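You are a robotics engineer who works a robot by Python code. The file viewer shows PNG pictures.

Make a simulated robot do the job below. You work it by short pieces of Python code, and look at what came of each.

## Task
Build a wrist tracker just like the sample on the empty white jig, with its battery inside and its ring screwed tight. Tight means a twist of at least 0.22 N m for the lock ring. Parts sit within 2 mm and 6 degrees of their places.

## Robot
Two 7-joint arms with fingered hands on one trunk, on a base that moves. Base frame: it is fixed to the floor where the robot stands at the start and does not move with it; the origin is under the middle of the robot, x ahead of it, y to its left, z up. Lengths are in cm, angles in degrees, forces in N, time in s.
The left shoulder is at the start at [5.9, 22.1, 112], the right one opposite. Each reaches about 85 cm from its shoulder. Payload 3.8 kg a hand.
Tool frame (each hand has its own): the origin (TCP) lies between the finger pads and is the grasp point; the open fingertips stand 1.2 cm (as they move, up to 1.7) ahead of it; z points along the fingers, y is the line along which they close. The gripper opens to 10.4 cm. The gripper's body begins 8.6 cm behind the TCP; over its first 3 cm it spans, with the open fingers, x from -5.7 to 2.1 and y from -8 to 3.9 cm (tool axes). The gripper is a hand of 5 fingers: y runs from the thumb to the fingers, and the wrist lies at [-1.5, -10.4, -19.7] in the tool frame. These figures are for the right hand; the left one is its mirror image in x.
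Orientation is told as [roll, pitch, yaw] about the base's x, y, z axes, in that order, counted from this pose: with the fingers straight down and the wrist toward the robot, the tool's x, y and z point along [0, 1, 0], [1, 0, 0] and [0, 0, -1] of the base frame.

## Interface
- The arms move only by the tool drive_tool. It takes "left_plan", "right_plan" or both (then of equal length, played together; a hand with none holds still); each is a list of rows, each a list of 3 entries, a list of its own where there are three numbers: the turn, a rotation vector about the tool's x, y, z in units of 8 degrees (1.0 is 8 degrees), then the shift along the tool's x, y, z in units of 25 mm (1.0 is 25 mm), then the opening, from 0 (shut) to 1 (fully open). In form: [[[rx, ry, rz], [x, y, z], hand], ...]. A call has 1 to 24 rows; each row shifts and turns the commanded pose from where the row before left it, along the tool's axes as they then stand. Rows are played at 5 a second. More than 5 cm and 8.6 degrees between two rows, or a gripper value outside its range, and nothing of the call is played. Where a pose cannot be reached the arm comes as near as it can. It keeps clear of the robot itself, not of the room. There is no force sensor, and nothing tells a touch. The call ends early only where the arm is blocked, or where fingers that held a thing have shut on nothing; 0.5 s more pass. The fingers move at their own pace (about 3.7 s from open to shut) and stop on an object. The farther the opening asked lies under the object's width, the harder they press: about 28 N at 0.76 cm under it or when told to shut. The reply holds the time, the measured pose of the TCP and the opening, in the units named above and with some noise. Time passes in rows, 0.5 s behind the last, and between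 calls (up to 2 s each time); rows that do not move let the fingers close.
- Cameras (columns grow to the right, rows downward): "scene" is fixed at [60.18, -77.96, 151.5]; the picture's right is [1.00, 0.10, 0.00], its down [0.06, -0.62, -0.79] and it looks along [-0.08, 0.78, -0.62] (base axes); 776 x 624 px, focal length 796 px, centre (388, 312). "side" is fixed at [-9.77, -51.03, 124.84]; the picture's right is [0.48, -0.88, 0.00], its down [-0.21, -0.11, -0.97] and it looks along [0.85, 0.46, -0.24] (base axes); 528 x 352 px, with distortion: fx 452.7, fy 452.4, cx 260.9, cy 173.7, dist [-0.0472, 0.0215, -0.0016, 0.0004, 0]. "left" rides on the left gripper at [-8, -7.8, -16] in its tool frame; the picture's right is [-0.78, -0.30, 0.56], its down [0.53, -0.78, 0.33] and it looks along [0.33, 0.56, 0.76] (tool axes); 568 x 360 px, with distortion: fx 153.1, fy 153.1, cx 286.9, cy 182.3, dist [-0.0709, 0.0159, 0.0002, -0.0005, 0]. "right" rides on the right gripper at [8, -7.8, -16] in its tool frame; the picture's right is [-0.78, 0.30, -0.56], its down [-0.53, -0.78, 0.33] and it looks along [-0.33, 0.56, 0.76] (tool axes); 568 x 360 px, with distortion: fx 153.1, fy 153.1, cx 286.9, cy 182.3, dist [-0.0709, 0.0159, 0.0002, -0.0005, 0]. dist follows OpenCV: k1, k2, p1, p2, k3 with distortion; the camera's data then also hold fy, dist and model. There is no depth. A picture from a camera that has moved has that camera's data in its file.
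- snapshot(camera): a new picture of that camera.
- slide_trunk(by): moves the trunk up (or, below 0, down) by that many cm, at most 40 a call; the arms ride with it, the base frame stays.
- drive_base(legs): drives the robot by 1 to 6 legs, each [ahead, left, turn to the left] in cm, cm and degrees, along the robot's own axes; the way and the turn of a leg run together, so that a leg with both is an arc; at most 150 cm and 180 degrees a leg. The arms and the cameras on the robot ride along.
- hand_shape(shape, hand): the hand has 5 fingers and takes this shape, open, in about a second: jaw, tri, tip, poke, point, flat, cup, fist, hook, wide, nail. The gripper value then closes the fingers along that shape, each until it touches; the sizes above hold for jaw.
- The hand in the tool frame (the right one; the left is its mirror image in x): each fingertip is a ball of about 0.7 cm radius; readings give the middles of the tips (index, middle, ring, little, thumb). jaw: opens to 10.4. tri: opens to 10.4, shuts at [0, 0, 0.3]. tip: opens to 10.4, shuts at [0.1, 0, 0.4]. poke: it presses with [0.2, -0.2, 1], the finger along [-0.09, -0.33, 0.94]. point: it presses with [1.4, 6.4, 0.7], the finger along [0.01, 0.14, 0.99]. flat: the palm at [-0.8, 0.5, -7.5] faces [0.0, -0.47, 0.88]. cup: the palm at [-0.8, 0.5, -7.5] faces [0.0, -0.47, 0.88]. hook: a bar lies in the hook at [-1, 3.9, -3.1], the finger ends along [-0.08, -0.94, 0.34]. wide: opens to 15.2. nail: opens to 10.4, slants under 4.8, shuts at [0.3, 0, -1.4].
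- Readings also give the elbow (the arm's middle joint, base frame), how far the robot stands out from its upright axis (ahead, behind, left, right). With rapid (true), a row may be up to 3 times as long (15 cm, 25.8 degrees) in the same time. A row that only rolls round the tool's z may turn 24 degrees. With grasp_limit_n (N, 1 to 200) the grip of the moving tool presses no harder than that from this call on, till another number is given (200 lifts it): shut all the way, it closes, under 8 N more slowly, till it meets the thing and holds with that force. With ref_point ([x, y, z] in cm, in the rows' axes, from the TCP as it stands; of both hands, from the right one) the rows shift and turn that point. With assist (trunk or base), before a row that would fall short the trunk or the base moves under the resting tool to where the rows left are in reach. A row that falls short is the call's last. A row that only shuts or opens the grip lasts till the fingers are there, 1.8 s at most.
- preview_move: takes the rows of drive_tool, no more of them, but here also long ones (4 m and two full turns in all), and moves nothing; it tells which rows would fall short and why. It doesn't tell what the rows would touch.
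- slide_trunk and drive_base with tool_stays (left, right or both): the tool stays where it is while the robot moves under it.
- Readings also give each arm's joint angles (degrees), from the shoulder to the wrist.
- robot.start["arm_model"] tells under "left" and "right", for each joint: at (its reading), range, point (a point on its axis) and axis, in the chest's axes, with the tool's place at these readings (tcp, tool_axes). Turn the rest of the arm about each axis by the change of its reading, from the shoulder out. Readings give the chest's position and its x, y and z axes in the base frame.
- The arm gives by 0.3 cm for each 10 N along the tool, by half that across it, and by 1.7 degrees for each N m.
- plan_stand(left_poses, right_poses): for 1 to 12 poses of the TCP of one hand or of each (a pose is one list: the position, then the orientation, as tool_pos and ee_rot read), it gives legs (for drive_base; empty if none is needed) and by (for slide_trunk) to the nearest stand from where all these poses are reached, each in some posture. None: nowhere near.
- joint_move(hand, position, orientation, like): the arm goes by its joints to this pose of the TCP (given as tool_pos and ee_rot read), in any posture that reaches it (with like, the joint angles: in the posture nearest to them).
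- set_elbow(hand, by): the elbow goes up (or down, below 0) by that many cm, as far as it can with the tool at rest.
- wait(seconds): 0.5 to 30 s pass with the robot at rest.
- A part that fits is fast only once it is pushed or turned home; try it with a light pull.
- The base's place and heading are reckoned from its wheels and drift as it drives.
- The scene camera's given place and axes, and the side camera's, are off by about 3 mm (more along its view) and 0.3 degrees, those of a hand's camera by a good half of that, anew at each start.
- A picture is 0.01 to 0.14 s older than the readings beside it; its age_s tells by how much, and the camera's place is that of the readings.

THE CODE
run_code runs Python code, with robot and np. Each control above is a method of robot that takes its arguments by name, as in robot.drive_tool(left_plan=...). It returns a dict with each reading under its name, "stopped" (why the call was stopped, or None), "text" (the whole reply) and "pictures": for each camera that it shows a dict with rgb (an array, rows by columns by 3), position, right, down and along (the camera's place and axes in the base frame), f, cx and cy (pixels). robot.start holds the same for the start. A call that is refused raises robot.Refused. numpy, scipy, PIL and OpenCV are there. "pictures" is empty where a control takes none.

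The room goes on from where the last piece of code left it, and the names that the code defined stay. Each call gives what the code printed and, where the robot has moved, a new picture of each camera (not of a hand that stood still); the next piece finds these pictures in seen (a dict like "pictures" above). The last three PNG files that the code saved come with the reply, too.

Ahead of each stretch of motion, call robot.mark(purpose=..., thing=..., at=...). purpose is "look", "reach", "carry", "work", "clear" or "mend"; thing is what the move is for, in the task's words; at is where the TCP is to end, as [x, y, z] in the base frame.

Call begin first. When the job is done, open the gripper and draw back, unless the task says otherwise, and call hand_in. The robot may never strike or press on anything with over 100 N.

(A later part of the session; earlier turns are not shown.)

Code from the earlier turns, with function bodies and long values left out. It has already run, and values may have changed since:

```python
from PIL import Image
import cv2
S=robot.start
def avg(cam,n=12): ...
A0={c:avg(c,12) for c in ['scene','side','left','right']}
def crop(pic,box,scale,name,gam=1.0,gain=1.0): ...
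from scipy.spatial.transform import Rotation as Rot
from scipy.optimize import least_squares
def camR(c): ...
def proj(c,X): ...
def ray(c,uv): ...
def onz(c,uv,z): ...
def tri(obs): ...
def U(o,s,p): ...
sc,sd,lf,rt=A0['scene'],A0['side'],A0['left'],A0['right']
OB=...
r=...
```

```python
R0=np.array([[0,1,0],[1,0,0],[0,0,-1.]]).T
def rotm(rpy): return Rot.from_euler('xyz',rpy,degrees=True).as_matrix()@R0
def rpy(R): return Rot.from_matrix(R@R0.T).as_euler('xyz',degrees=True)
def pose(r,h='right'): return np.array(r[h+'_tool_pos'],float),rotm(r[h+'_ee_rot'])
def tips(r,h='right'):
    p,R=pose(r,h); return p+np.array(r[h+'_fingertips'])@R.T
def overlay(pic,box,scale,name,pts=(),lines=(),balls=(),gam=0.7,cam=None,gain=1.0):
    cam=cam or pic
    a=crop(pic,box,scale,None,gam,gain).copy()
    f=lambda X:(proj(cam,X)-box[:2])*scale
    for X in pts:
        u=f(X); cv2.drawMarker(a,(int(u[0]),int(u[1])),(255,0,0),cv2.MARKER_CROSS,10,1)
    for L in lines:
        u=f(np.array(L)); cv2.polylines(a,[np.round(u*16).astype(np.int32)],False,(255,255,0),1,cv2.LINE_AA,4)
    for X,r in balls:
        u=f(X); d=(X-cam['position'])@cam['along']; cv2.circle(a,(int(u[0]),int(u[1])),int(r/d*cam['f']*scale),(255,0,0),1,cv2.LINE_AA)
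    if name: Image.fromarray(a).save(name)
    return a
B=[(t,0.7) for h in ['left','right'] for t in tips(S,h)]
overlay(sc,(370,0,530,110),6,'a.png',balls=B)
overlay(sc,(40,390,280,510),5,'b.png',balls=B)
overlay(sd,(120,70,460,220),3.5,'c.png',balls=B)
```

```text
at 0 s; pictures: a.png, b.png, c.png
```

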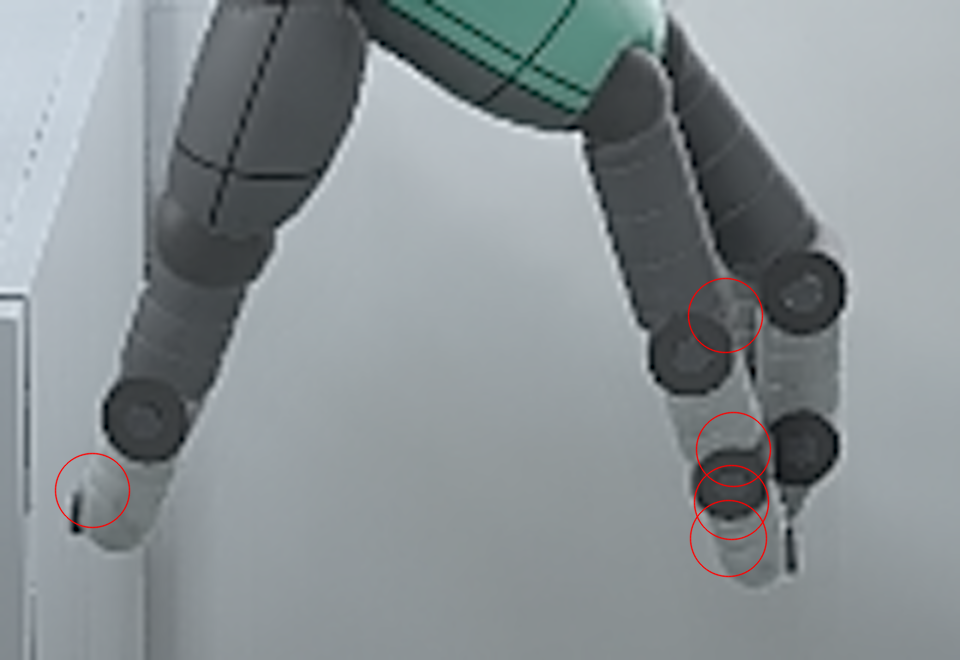

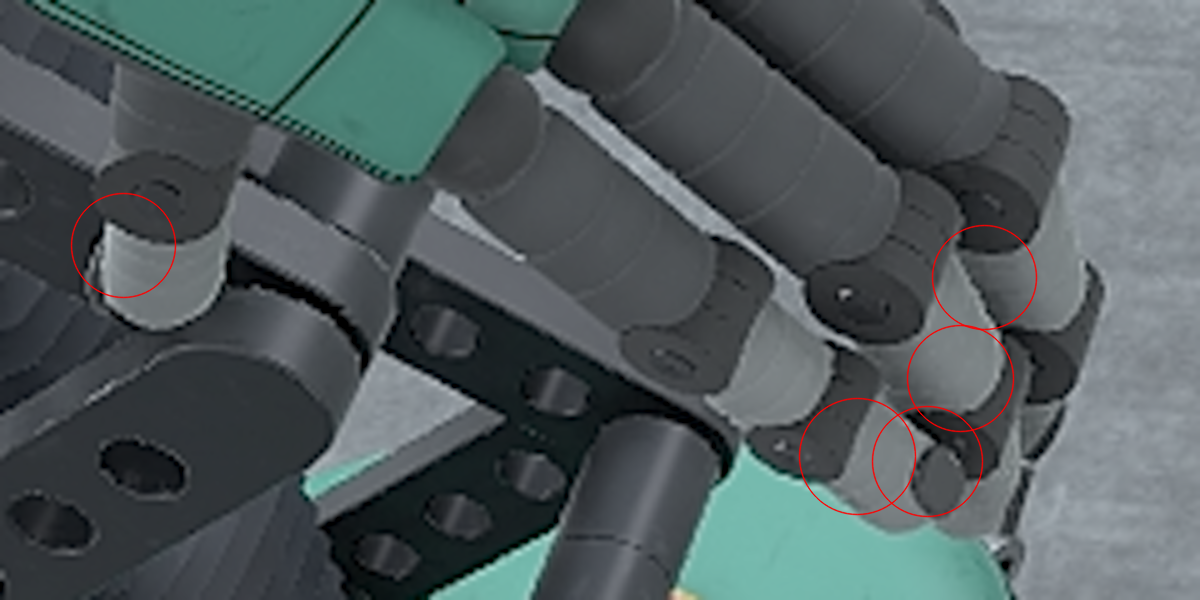

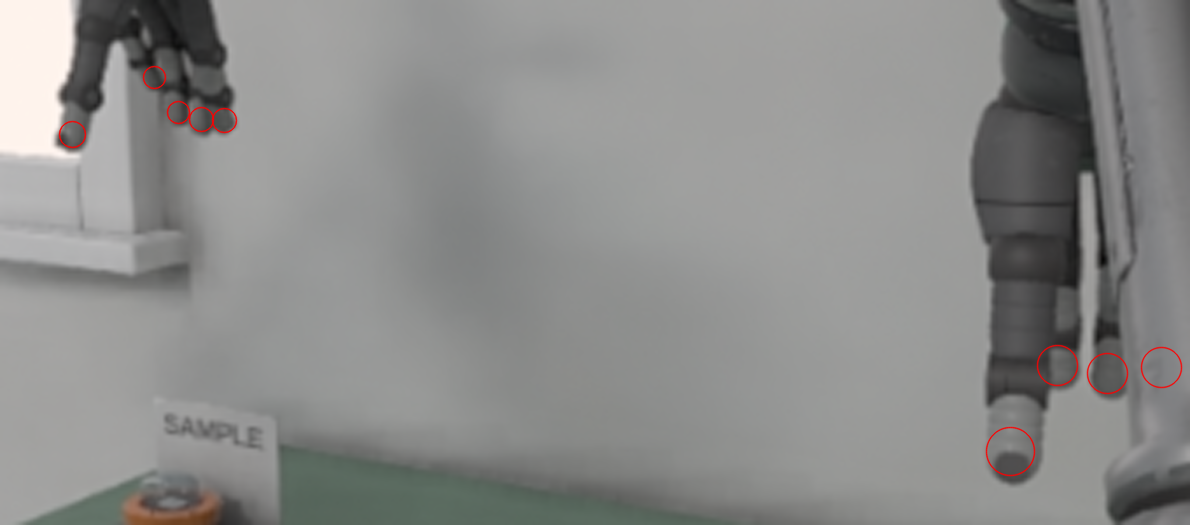

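```python
def adj(c,x):
    q=dict(c); R=camR(c)
    q['position']=c['position']+x[:3]@R
    R2=Rot.from_rotvec(np.radians(x[3:6])).as_matrix().T@R
    q['right'],q['down'],q['along']=R2
    if len(x)>6:
        q['f']=c['f']*(1+x[6]); q['fy']=c.get('fy',c['f'])*(1+x[6])
    return q
tl,tr_=tips(S,'left'),tips(S,'right')
KN=[(sc,tl[4],U((370,0),6,(120,512))),(sc,tl[0],U((370,0),6,(753,553))),(sc,tr_[4],U((40,390),5,(162,275))),(sc,tr_[3],U((40,390),5,(893,478))),
(sd,tl[4],U((120,70),3.5,(73,138))),(sd,tl[0],U((120,70),3.5,(223,121))),(sd,tl[1],U((120,70),3.5,(201,122))),(sd,tr_[4],U((120,70),3.5,(1014,457))),(sd,tr_[1],U((120,70),3.5,(1108,376)))]
cams=[sc,sd,lf,rt]
ci=lambda c:[i for i,a in enumerate(cams) if a is c][0]
keys=list(OB)
def run(fs):
    sig=np.array([[.3,.3,.5,.3,.3,.3,fs]]*2+[[.18,.18,.25,.18,.18,.18,fs]]*2)
    def res(x):
        xs=x[:28].reshape(4,7); C=[adj(c,a) for c,a in zip(cams,xs)]; X=x[28:].reshape(-1,3); r=[(xs/sig).ravel()]
        for k,Xk in zip(keys,X):
            for c,uv in OB[k]: r.append((proj(C[ci(c)],Xk)-uv)/0.4)
        for c,Xk,uv in KN: r.append((proj(C[ci(c)],Xk)-uv)/1.0)
        return np.concatenate(r)
    x0=np.concatenate([np.zeros(28)]+[tri(OB[k])[0] for k in keys])
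    s=least_squares(res,x0); print('cost',s.cost); xs=s.x[:28].reshape(4,7); print(xs*[1,1,1,1,1,1,100])
    C=[adj(c,a) for c,a in zip(cams,xs)]
    for k,X in zip(keys,s.x[28:].reshape(-1,3)): print(k,X,np.concatenate([proj(C[ci(c)],X)-uv for c,uv in OB[k]]))
    print(np.array([proj(C[ci(c)],X)-uv for c,X,uv in KN]).ravel())
    return xs
xa=run(1e-5); xb=run(0.02)
```

```text
cost 19.148148884439554
[[ 0.05 -0.24 -0.1   0.04 -0.45  0.28 -0.  ]
 [-0.31 -0.03 -0.08  0.13  0.22 -0.07 -0.  ]
 [-0.05 -0.    0.07  0.07 -0.02  0.23  0.  ]
 [-0.04 -0.05  0.13  0.03 -0.03 -0.02  0.  ]]
j-+ [55.62 -2.14 89.66] [-0.16  0.08 -0.37  0.01 -0.01 -0.56  0.04 -0.06]
j++ [65.55 -2.08 89.57] [-0.02 -0.1  -0.07  0.21  0.22  0.08]
j+- [ 65.46 -14.14  89.71] [ 0.22 -0.26  0.1   0.16  0.26  0.35  0.1   0.21]
j-- [ 55.59 -14.06  89.65] [ 0.06  0.24  0.04 -0.12  0.14  0.3  -0.09 -0.39]
t-+ [ 52.19 -18.5   88.34] [ 0.06  0.23 -0.38 -0.43  0.05  0.32]
t++ [ 77.24 -18.91  88.4 ] [-0.03  0.02  0.23  0.09 -0.22 -0.29]
t+- [ 76.78 -36.79  88.48] [-0.02  0.03  0.23 -0.1  -0.47 -0.18]
t-- [ 51.88 -36.25  88.33] [ 0.04 -0.08 -0.07  0.1   0.26  0.14]
bat [ 57.97 -29.97  89.3 ] [ 0.17 -0.19  0.15  0.28 -0.07  0.03  0.14  0.07]
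blue [ 64.05 -32.15  90.46] [-0.05  0.02 -0.05  0.02 -0.05  0.04 -0.07 -0.17]
red [ 64.68 -23.06  90.46] [ 0.19  0.01  0.05 -0.02 -0.18 -0.14  0.31  0.3 ]
ring [ 72.67 -26.1   89.58] [-0.24  0.24 -0.02 -0.52  0.2   0.12 -0.46  0.07]
s-- [58.63  5.73 89.76] [-0.08 -0.15 -0.08  0.24  0.03 -0.39]
s+- [68.53  5.94 89.74] [-0.05  0.01  0.09  0.   -0.12  0.02]
s-+ [58.59 17.62 89.75] [-0.24  0.14  0.05 -0.07 -0.38 -0.27]
[ 0.07 -0.64  0.59 -0.08 -0.04 -0.96 -0.15  0.35 -0.12  0.11  0.46  0.99  0.09  0.41 -0.28 -0.18  0.13  0.74]
cost 18.26811228629824
[[ 0.03 -0.26 -0.03  0.02 -0.43  0.27 -0.15]
 [-0.29 -0.04 -0.01  0.11  0.21 -0.06 -0.1 ]
 [-0.05  0.01 -0.12  0.06  0.    0.21  0.82]
 [-0.04 -0.04  0.14  0.03 -0.03 -0.03 -0.01]]
j-+ [55.65 -2.11 89.62] [-0.14  0.06 -0.37  0.02  0.01 -0.51  0.07 -0.07]
j++ [65.58 -2.04 89.52] [-0.01 -0.1  -0.06  0.21  0.22  0.07]
j+- [ 65.5  -14.11  89.66] [ 0.25 -0.26  0.05  0.18  0.32  0.32  0.07  0.21]
j-- [ 55.61 -14.04  89.6 ] [ 0.09  0.22  0.03 -0.1   0.18  0.32 -0.09 -0.4 ]
t-+ [ 52.21 -18.49  88.3 ] [ 0.06  0.21 -0.37 -0.4   0.07  0.33]
t++ [ 77.28 -18.89  88.35] [-0.03  0.03  0.22  0.07 -0.22 -0.29]
t+- [ 76.81 -36.78  88.43] [-0.02  0.05  0.21 -0.12 -0.48 -0.18]
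t-- [ 51.89 -36.25  88.3 ] [ 0.04 -0.11 -0.04  0.12  0.27  0.15]
bat [ 57.98 -29.98  89.28] [ 0.1  -0.2   0.22  0.25 -0.03  0.05  0.06  0.05]
blue [ 64.07 -32.15  90.42] [-0.07  0.02 -0.04  0.   -0.04  0.04 -0.1  -0.19]
red [ 64.71 -23.04  90.41] [ 0.23  0.01 -0.01  0.01 -0.21 -0.15  0.37  0.27]
ring [ 72.71 -26.06  89.52] [-0.19  0.24 -0.12 -0.47  0.14  0.11 -0.37 -0.01]
s-- [58.66  5.76 89.72] [-0.07 -0.15 -0.04  0.23  0.01 -0.34]
s+- [68.57  5.97 89.69] [-0.06  0.02  0.1  -0.01 -0.15  0.01]
s-+ [58.62 17.65 89.71] [-0.25  0.17  0.13 -0.09 -0.46 -0.17]
[-0.04 -0.62  0.41 -0.04 -0.03 -0.98 -0.15  0.39 -0.13  0.04  0.47  0.9   0.1   0.32 -0.26 -0.25  0.15  0.62]
at 0 s; pictures: none, as the robot has not moved
```

```python
SC,SD,LF,RT=[adj(c,a[:6]) for c,a in zip(cams,xa)]
crop(sd,(215,225,265,260),22,'a.png',0.5)
crop(lf,(372,170,420,210),22,'b.png',0.6,1.3)
crop(rt,(122,65,172,105),22,'c.png',0.6,1.3)
```

```text
at 0 s; pictures: a.png, b.png, c.png
```

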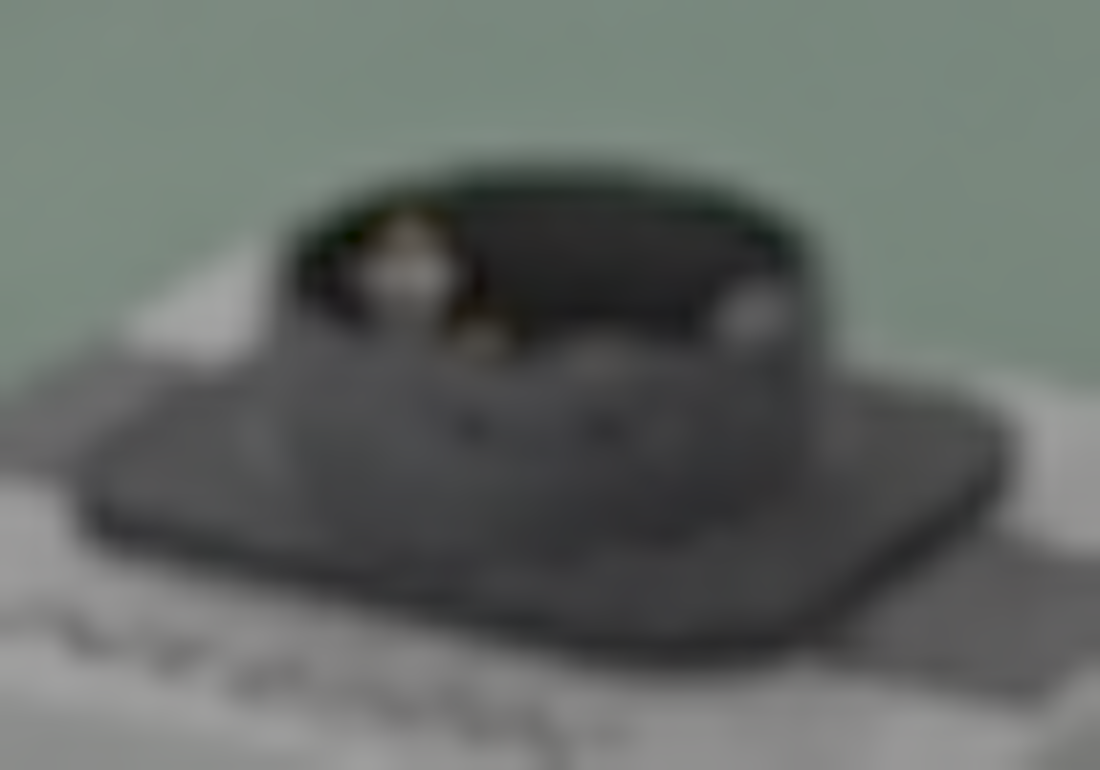

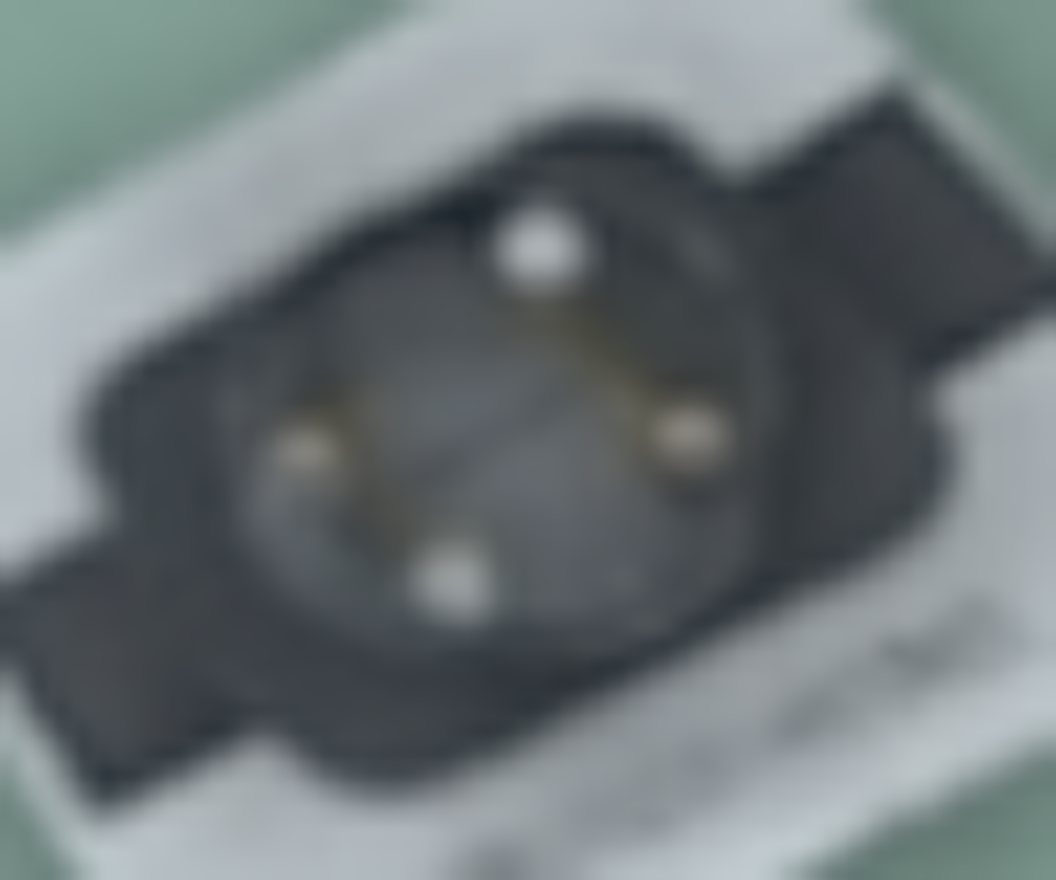

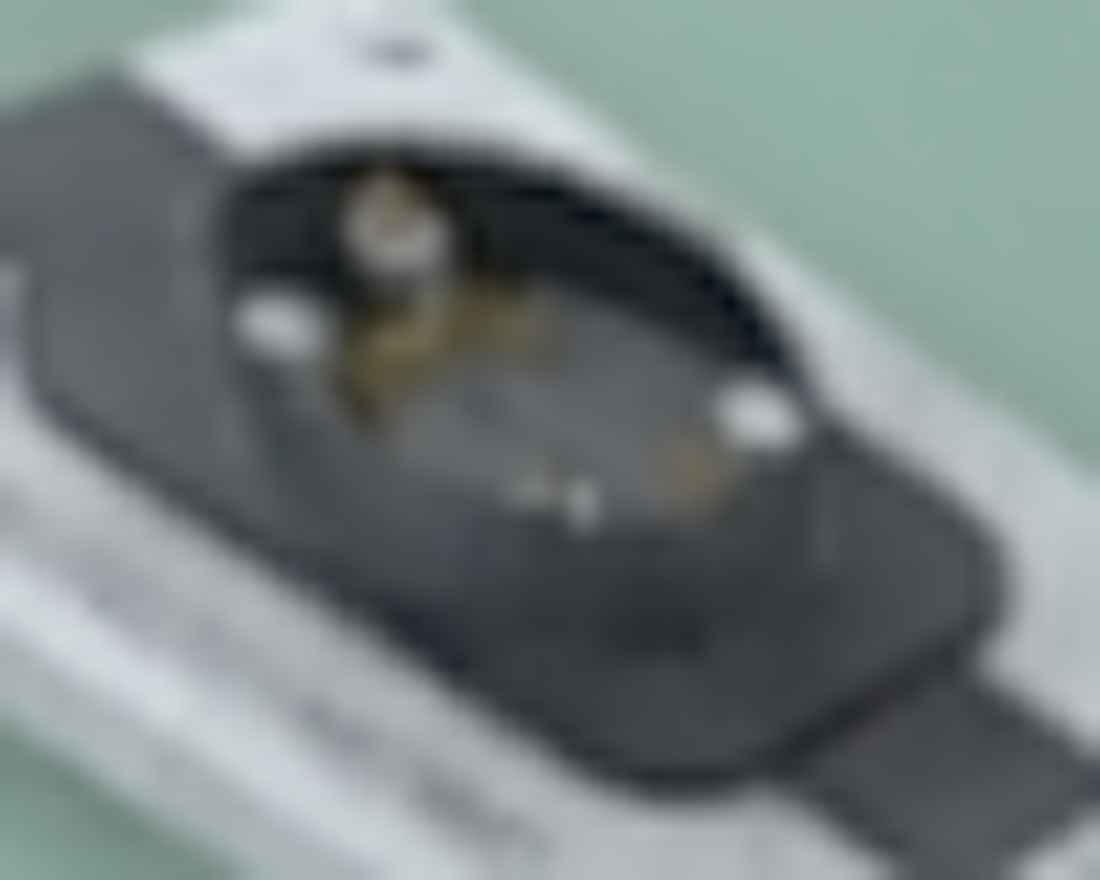

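```python
s_=lambda p:U((420,322),14,p); d_=lambda p:U((215,225),22,p); l_=lambda p:U((372,170),22,p); r_=lambda p:U((122,65),22,p)
F={'post-+':[(SC,s_((334,283))),(LF,l_((455,582))),(RT,r_((280,326)))],
'post++':[(SC,s_((560,268))),(LF,l_((305,452))),(RT,r_((397,235))),(SD,d_((405,272)))],
'post+-':[(SC,s_((642,522))),(LF,l_((540,248))),(RT,r_((757,415))),(SD,d_((757,310)))],
'post--':[(SC,s_((330,495))),(LF,l_((688,438)))],
'pin++':[(SC,s_((560,212))),(RT,r_((385,180))),(SD,d_((410,220)))],
'pin--':[(SC,s_((333,443))),(RT,r_((540,487))),(SD,d_((482,335)))],
'gold+':[(SC,s_((492,362))),(LF,l_((365,475))),(RT,r_((420,325)))],
}
for k,o in F.items(): X,e=tri(o); print(k,X,e.ravel())
def circ(c,r,z,n=72): 
    t=np.linspace(0,2*np.pi,n+1); return np.stack([c[0]+r*np.cos(t),c[1]+r*np.sin(t),0*t+z],1)
def fitc(cam,pts,z):
    Q=np.array([onz(cam,p,z)[:2] for p in pts]); s=least_squares(lambda x:np.linalg.norm(Q-x[:2],axis=1)-x[2],[*Q.mean(0),2]); return s.x,s.fun
for z in [92,92.3,92.6]:
    print(z,fitc(SC,[s_(p) for p in [(212,345),(785,365),(490,540),(500,168),(290,485),(700,500)]],z))
b_=lambda p:U((398,498),24,p)
Q=np.array([onz(SC,b_(p),89.3) for p in [(135,415),(640,148),(895,425),(400,725)]]);print('bat',Q,Q.mean(0))
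for i in range(4): d=Q[(i+1)%4]-Q[i]; print(np.linalg.norm(d),np.degrees(np.arctan2(d[1],d[0])))
print('bat bottom',[ (z,onz(SC,b_((890,590)),z)) for z in [88.3,88.4,88.5]])
p_=lambda p:U((452,512),17,p)
Q=np.array([onz(SC,p_(p),90.46) for p in [(350,338),(522,185),(742,360),(570,518)]]);print('blk',Q,Q.mean(0))
for i in range(4): d=Q[(i+1)%4]-Q[i]; print(np.linalg.norm(d),np.degrees(np.arctan2(d[1],d[0])))
for z in [89.3,89.5,89.7]:
    print(z,fitc(SC,[p_(p) for p in [(115,450),(520,112),(955,490),(550,825),(230,205),(830,240),(870,700),(220,680)]],z)[0],onz(SC,p_((360,212)),z),onz(SC,p_((569,748)),z))
```

```text
post-+ [59.17 -6.72 91.56] [-0.03 -0.11 -0.07  0.26  0.28  0.05]
post++ [61.06 -6.36 91.58] [ 0.16 -0.21  0.25  0.5   0.26 -0.14  0.08  0.23]
post+- [61.81 -9.56 91.61] [ 0.13 -0.05  0.19  0.26  0.03 -0.09  0.04  0.06]
post-- [59.28 -9.45 91.6 ] [ 0.22 -0.04  0.26  0.33]
pin++ [61.02 -6.37 92.17] [ 0.02 -0.06  0.2   0.23 -0.27 -0.13]
pin-- [59.25 -8.89 91.76] [-0.07 -0.58 -1.63 -1.38  2.84  1.97]
gold+ [60.59 -6.81 90.91] [ 0.58 -0.33  0.62  0.83  0.05  0.36]
92 (array([60.55, -8.02,  2.36]), array([-0.03, -0.01, -0.04,  0.01,  0.05,  0.02]))
92.3 (array([60.54, -8.37,  2.35]), array([-0.03, -0.01, -0.04,  0.01,  0.05,  0.02]))
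92.6 (array([60.54, -8.72,  2.34]), array([-0.03, -0.01, -0.04,  0.01,  0.05,  0.02]))
bat [[ 56.42 -30.03  89.3 ]
 [ 58.34 -28.52  89.3 ]
 [ 59.44 -29.8   89.3 ]
 [ 57.58 -31.41  89.3 ]] [ 57.95 -29.94  89.3 ]
2.441720461411946 38.02021023547825
1.6814427296565138 -49.210545173240895
2.4662768959621784 -138.97278783224738
1.8098524562994733 129.92242462272827
bat bottom [(88.3, array([ 59.45, -29.84,  88.3 ])), (88.4, array([ 59.45, -29.91,  88.4 ])), (88.5, array([ 59.46, -29.99,  88.5 ]))]
blk [[ 62.97 -32.19  90.46]
 [ 63.89 -31.1   90.46]
 [ 65.08 -32.14  90.46]
 [ 64.16 -33.24  90.46]] [ 64.03 -32.17  90.46]
1.4296941979702888 49.90338906746523
1.580985312187234 -41.171138236344156
1.4362233590404758 -129.93108613928908
1.5852691847074076 138.59595044993765
89.3 [ 64.03 -32.03   2.3 ] [ 63.07 -30.48  89.3 ] [ 64.23 -33.86  89.3 ]
89.5 [ 64.02 -32.18   2.29] [ 63.06 -30.63  89.5 ] [ 64.22 -34.    89.5 ]
89.7 [ 64.01 -32.33   2.28] [ 63.05 -30.78  89.7 ] [ 64.21 -34.14  89.7 ]
at 0 s; pictures: none, as the robot has not moved
```

```python
CC=np.array([60.55,-8.10])
def rect(c,a,b,ang,z):
    t=np.radians(ang);u=np.array([np.cos(t),np.sin(t)]);v=np.array([-u[1],u[0]])
    return np.array([[*(np.array(c[:2])+i*a/2*u+j*b/2*v),z] for i,j in [(1,1),(1,-1),(-1,-1),(-1,1),(1,1)]])
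L=[circ(CC,2.38,92.1),circ(CC,2.62,92.1),circ(CC,2.38,90.2),circ(CC,2.62,90.2),rect(CC,1.75,2.45,0,90.8)]
a=overlay(SC,(420,322,490,392),12,None,lines=L,gam=0.5)
b=overlay(SD,(215,220,265,270),16.8,None,lines=L,gam=0.5)
Image.fromarray(np.hstack([a,b])).save('a.png')
a=crop(sc,(384,436,446,498),13,None,1.3,2.0); b=crop(sd,(290,255,328,293),806/38,None,1.0,2.3)
Image.fromarray(np.hstack([a,b])).save('b.png')
a=crop(sc,(535,460,610,535),11,None,0.8); b=crop(sd,(328,228,368,268),825/40,None,0.7,1.3)
Image.fromarray(np.hstack([a,b])).save('c.png')
```

```text
at 0 s; pictures: a.png, b.png, c.png
```

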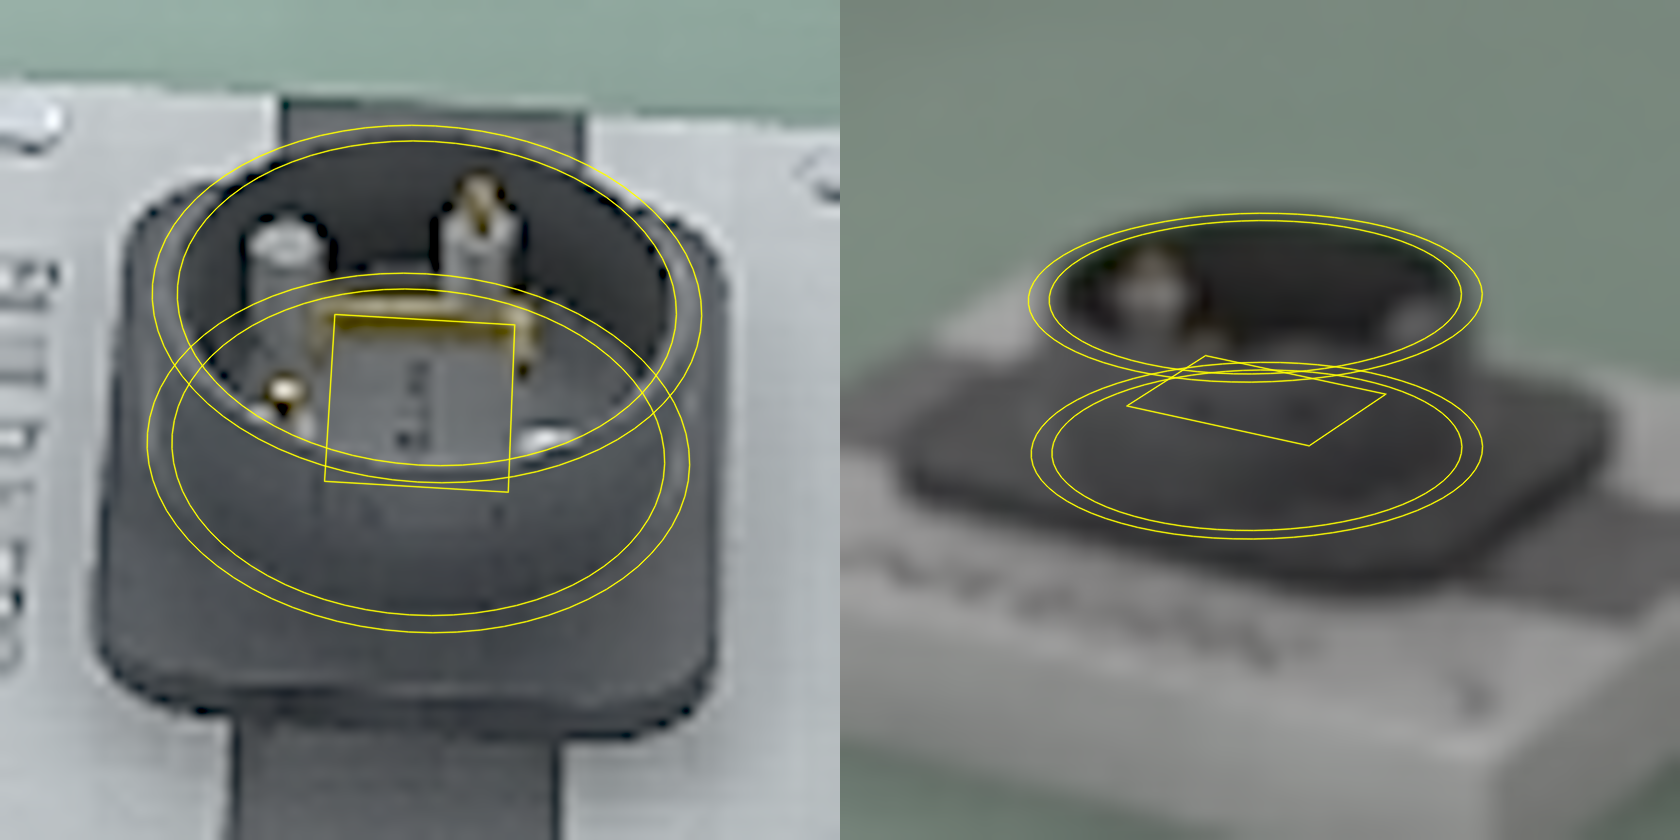

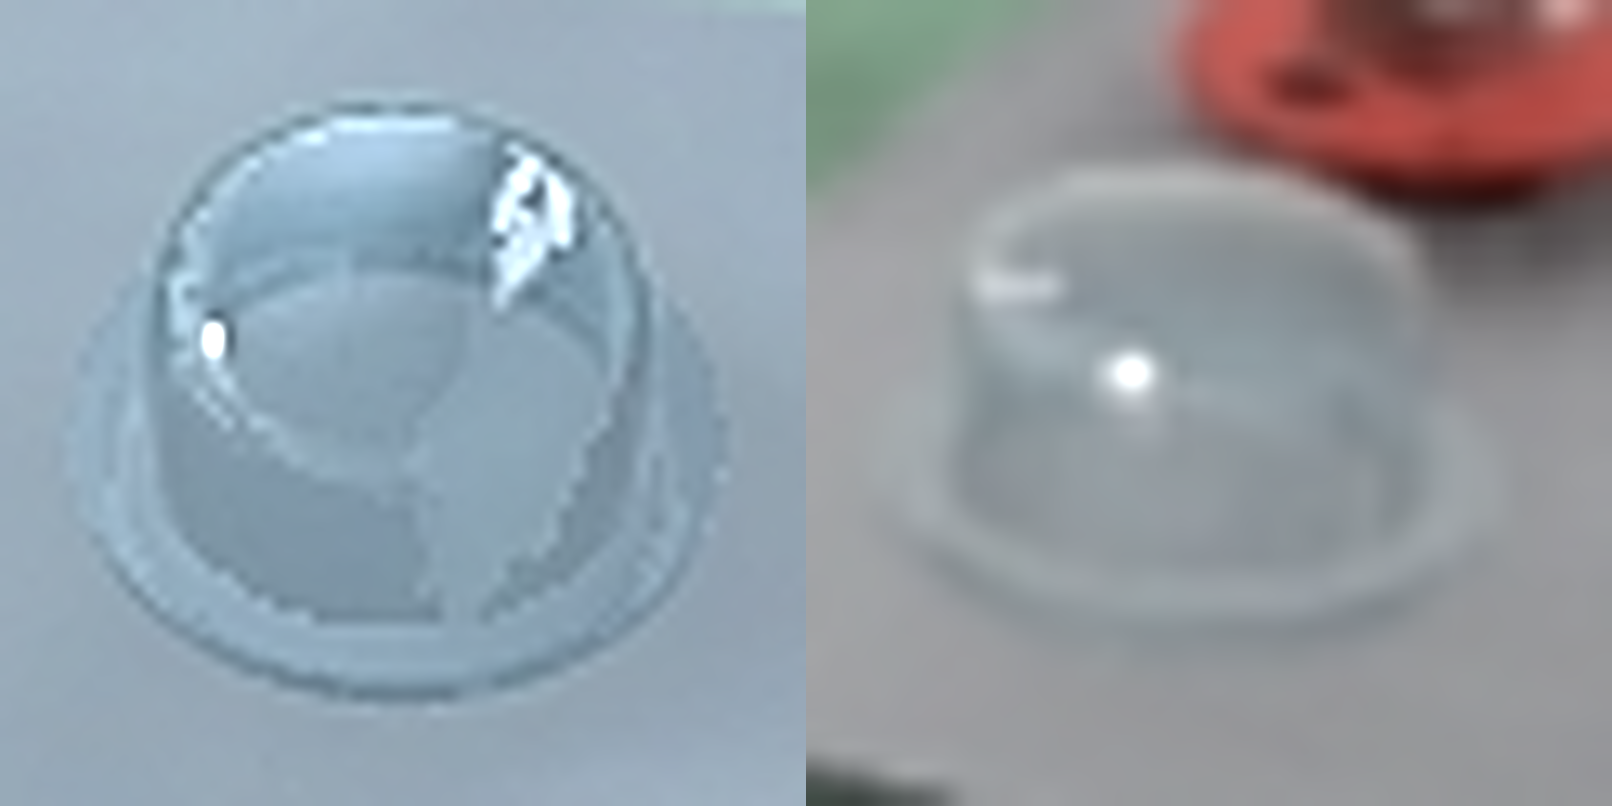

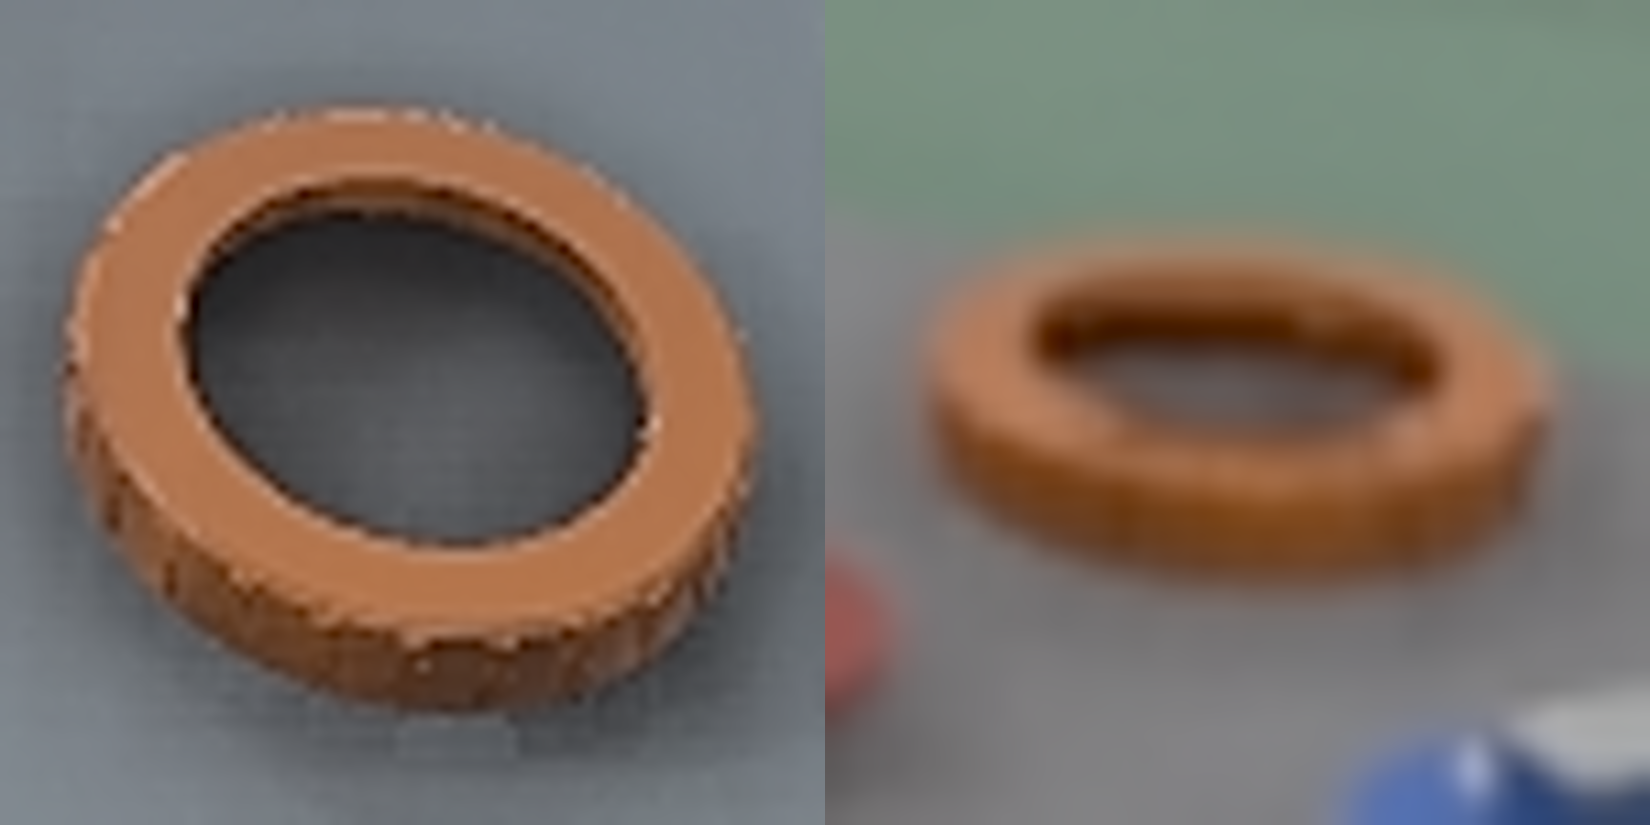

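```python
from scipy.interpolate import PchipInterpolator
cmd={'p':np.array(S['right_tool_pos'],float),'R':rotm(S['right_ee_rot']),'g':1.0}
def Ry(yaw): return rotm([0,0,yaw])
def torows(poses,p=None,R=None):
    p=cmd['p'] if p is None else p; R=cmd['R'] if R is None else R; rows=[]
    for q,Q,g in poses:
        rv=Rot.from_matrix(R.T@Q).as_rotvec(degrees=True)/8; sh=R.T@(np.asarray(q)-p)/2.5
        rows.append([[float(a) for a in rv],[float(a) for a in sh],float(g)]); p=np.asarray(q,float);R=Q
    return rows
def prev(ps):
    r=robot.preview_move(right_plan=torows([(np.array(p,float),Ry(y),1.0) for p,y in ps])); return r
r=prev([((57.95,-29.94,93),-50),((57.95,-29.94,89.4),-50),((60.55,-8.1,97),0),((60.55,-8.1,91.4),0)]); print(r['text']); print(r.keys())
r=prev([((64,-32.2,90.5),-41),((60.55,-8.1,93),-60),((60.55,-8.1,93),-75),((60.55,-8.1,93),-90),((60.55,-8.1,93),-105)]); print(r['text'])
r=prev([((64,-32.2,90.5),49),((64,-32.2,90.5),100),((64,-32.2,90.5),139),((60.55,-8.1,93),90),((60.55,-8.1,93),120),((60.55,-8.1,93),150)]); print(r['text'])
r=prev([((72.7,-26.1,89.4),0),((72.7,-26.1,89.4),30),((72.7,-26.1,89.4),60),((72.7,-26.1,89.4),90)]); print(r['text'])
```

```text
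every row is in reach
right fingertips at the last pose, as now bent (base frame): [[66.4, -7.5, 91.2], [66.5, -9.2, 91.1], [66.5, -10.9, 91.5], [66.3, -12.4, 93.4], [54.7, -8.1, 91.3]]
dict_keys(['stopped', 'text', 'every row is in reach', 'right fingertips at the last pose, as now bent (base frame)', 'pictures'])
every row is in reach
right fingertips at the last pose, as now bent (base frame): [[59.7, -13.9, 92.8], [58.0, -13.5, 92.7], [56.4, -13.1, 93.1], [55.0, -12.5, 95.0], [62.1, -2.4, 92.9]]
right hand would fall short: row 2, 3, 4, 6 (row 2: the arm is stretched; short by 0.2 cm and 14.0 degrees; no clear posture reaches the last pose from here; it does with the base 10.0 cm ahead and 0.0 to the left; it does with the tool turned by [-15.0, -26.0, 0.0] degrees about the base axes; with assist the robot looks for a place from which the rows are in reach)
right fingertips at the last pose, as now bent (base frame): [[55.3, -5.7, 92.8], [56.1, -4.2, 92.7], [56.9, -2.7, 93.1], [57.8, -1.5, 95.0], [65.7, -11.1, 92.9]]
right hand would fall short: row 3, 4 (row 3: the arm is stretched; short by 0.2 cm and 12.0 degrees; no clear posture reaches the last pose from here; it does with the base 10.0 cm ahead and 0.0 to the left and the trunk moved by -15.0; with assist the robot looks for a place from which the rows are in reach)
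right fingertips at the last pose, as now bent (base frame): [[72.2, -20.3, 89.2], [73.9, -20.2, 89.1], [75.6, -20.2, 89.5], [77.1, -20.4, 91.4], [72.8, -32.0, 89.3]]
at 0 s; pictures: scene, side
```

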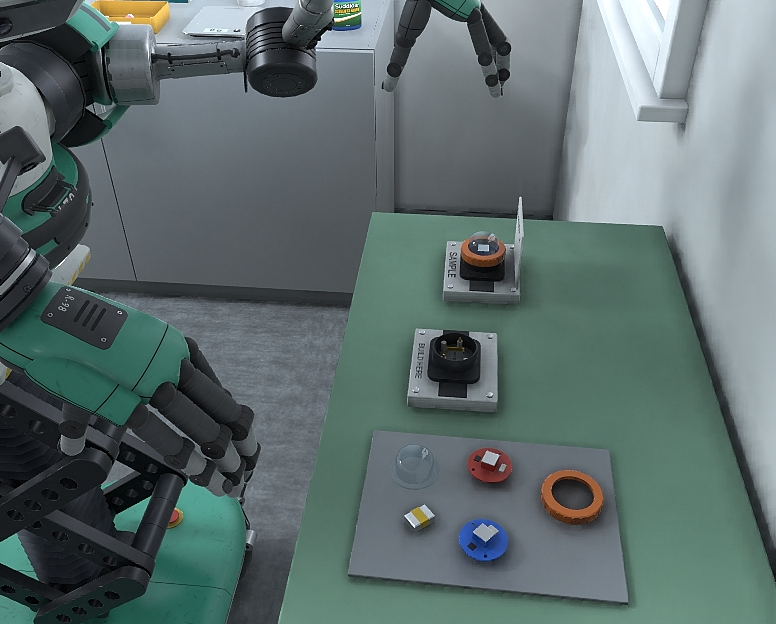

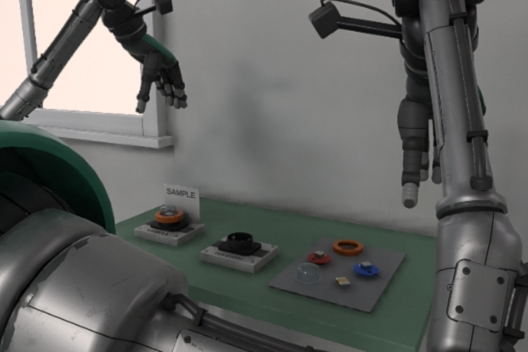

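```python
LOG=[]
def show(r):
    print({k:r[k] for k in ['stopped','time_s','right_tool_pos','right_ee_rot','right_gripper_width','right_fingertips','right_joint angles','robot x, y, heading','chest position'] if k in r})
    print('cmd',cmd['p'],rpy(cmd['R']),cmd['g'])
def play(poses,**kw):
    global last
    r=robot.drive_tool(right_plan=torows(poses),**kw)
    cmd['p'],cmd['R'],cmd['g']=np.array(poses[-1][0],float),poses[-1][1],poses[-1][2]
    last=r; LOG.append(r); show(r)
    if r['stopped'] or 'short' in r['text']: print(r['text'])
    return r
def path(pts,Rend=None,g=None,n=None,vmax=3.5,wmax=7.5,rspan=(0,1),gspan=(0,0.01)):
    """smooth Bezier from the commanded pose through control points to the last one"""
    C=np.array([cmd['p']]+[np.array(p,float) for p in pts]); Rend=cmd['R'] if Rend is None else Rend; g=cmd['g'] if g is None else g
    t=np.linspace(0,1,400); Q=np.repeat(C[None],400,0)
    while Q.shape[1]>1: Q=Q[:,:-1]*(1-t[:,None,None])+Q[:,1:]*t[:,None,None]
    Q=Q[:,0]; s=np.r_[0,np.cumsum(np.linalg.norm(np.diff(Q,axis=0),axis=1))]+t*1e-9
    rv=Rot.from_matrix(cmd['R'].T@Rend).as_rotvec(); ang=np.degrees(np.linalg.norm(rv))
    if n is None: n=int(max(2,np.ceil(1.5*s[-1]/vmax),np.ceil(1.5*ang/wmax/(rspan[1]-rspan[0]))))
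    out=[]
    for i in range(1,n+1):
        u=i/n; e=3*u*u-2*u**3
        p=np.array([np.interp(e*s[-1],s,Q[:,k]) for k in range(3)])
        f=np.clip((e-rspan[0])/(rspan[1]-rspan[0]),0,1); h=np.clip((u-gspan[0])/(gspan[1]-gspan[0]),0,1)
        out.append((p,cmd['R']@Rot.from_rotvec(rv*f).as_matrix(),cmd['g']+(g-cmd['g'])*h))
    return out
robot.mark(purpose='reach',thing='battery',at=[57.95,-29.94,89.45])
r=robot.hand_shape(shape='tip',hand='right'); show(r)
r=play(path([(56,-31.5,104),(57.95,-29.94,92.5)],Ry(-50.3),g=0.28))
```

```text
{'stopped': None, 'time_s': 0.9, 'right_tool_pos': [40.84, -43.36, 111.91], 'right_ee_rot': [0.0, 0.0, 0.0], 'right_gripper_width': 10.31, 'right_fingertips': [[0.11, 5.78, 0.36], [-0.91, -0.28, -4.3], [-2.52, -0.8, -5.0], [-3.72, -0.86, -5.6], [-0.03, -5.84, 0.22]], 'right_joint angles': [31.5, 71.1, 28.2, 114.0, 77.5, -107.9, 15.0], 'robot x, y, heading': [0.08, -0.23, 0.1], 'chest position': [2.14, -0.03, 112.61]}
cmd [ 40.85 -43.36 111.91] [0. 0. 0.] 1.0
{'stopped': None, 'time_s': 4.0, 'right_tool_pos': [58.0, -29.82, 92.47], 'right_ee_rot': [0.0, 0.1, -50.2], 'right_gripper_width': 2.69, 'right_fingertips': [[0.0, 2.09, 0.43], [-0.82, -0.41, -4.74], [-2.46, -0.68, -5.63], [-3.76, -0.81, -6.12], [-0.03, -2.25, 0.35]], 'right_joint angles': [-42.5, 137.1, 41.1, 100.3, 75.4, -71.8, 105.1], 'robot x, y, heading': [0.08, -0.23, 0.1], 'chest position': [1.92, -0.02, 112.69]}
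cmd [ 57.95 -29.94  92.5 ] [  0.    0.  -50.3] 0.28
at 4 s; pictures: scene, right, side
```

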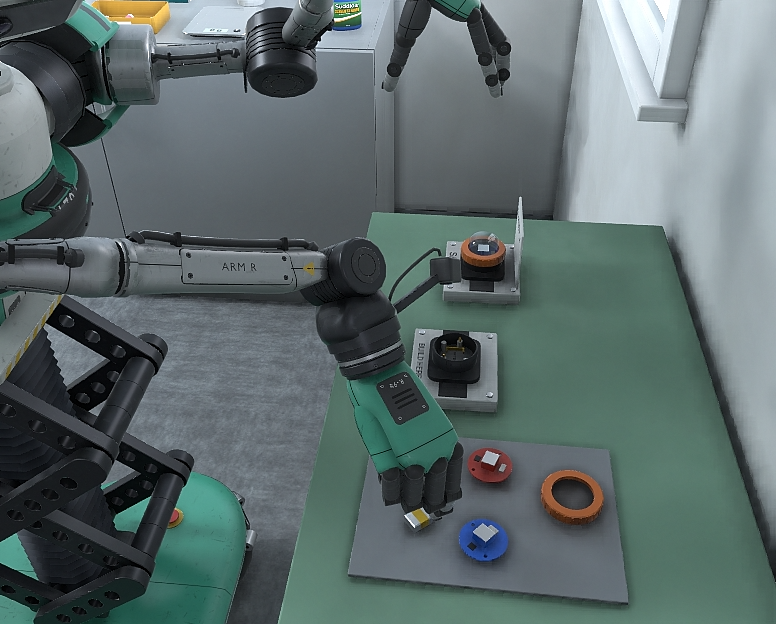

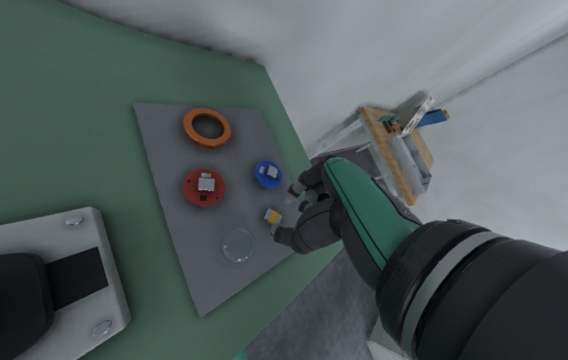

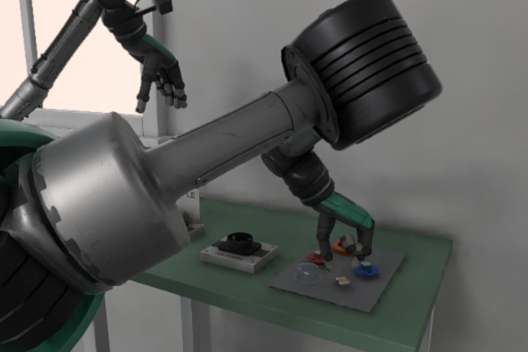

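```python
XC={'scene':xa[0,:6],'side':xa[1,:6],'left':xa[2,:6],'right':xa[3,:6]}
V={}
def grab(name,cs=('scene','side','right')):
    v={c:avg(c,10 if c in('left','right') else 3) for c in cs}
    for c in v: v[c].pop('ims'); v[c].pop('r')
    v['r']=last; V[name]=v; return {c:adj(v[c],XC[c]) for c in cs}
def around(cam,X,half,size=800,**kw):
    u=proj(cam,X); d=(np.array(X)-cam['position'])@cam['along']; h=int(np.ceil(half/d*cam['f']))
    H,W=cam['rgb'].shape[:2]
    x0=int(np.clip(int(u[0])-h,0,W-2*h)); y0=int(np.clip(int(u[1])-h,0,H-2*h))
    box=(x0,y0,x0+2*h,y0+2*h); print('box',box[:2],'scale',size/(2*h))
    return overlay(cam,box,size/(2*h),None,**kw)
def sv(n,*a): Image.fromarray(np.hstack(a)).save(n)
v=grab('bat_hover')
T=tips(last); B=[(T[0],.7),(T[4],.7)]
L=[rect((57.95,-29.94),2.45,1.75,39.7,89.3),circ((64.02,-32.18),2.29,89.5),rect((64.03,-32.17),1.43,1.58,49.3,90.46)]
print(v['right']['position'],seen['right']['position'],V['bat_hover']['right']['position'])
sv('a.png',around(v['right'],(60,-30,91),7,1000,balls=B,lines=L))
sv('b.png',around(v['side'],(58,-30,92),6,balls=B,lines=L,gam=0.55),around(v['scene'],(58,-30,92),6,balls=B,lines=L))
sv('c.png',around(v['right'],(65,-26,90),9,1100))
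```

```text
[ 59.18 -18.74 108.41] [ 59.11 -18.68 108.51] [ 59.11 -18.68 108.51]
box (220, 145) scale 9.433962264150944
box (308, 230) scale 11.11111111111111
box (355, 433) scale 6.153846153846154
box (157, 102) scale 7.638888888888889
at 4 s; pictures: a.png, b.png, c.png
```

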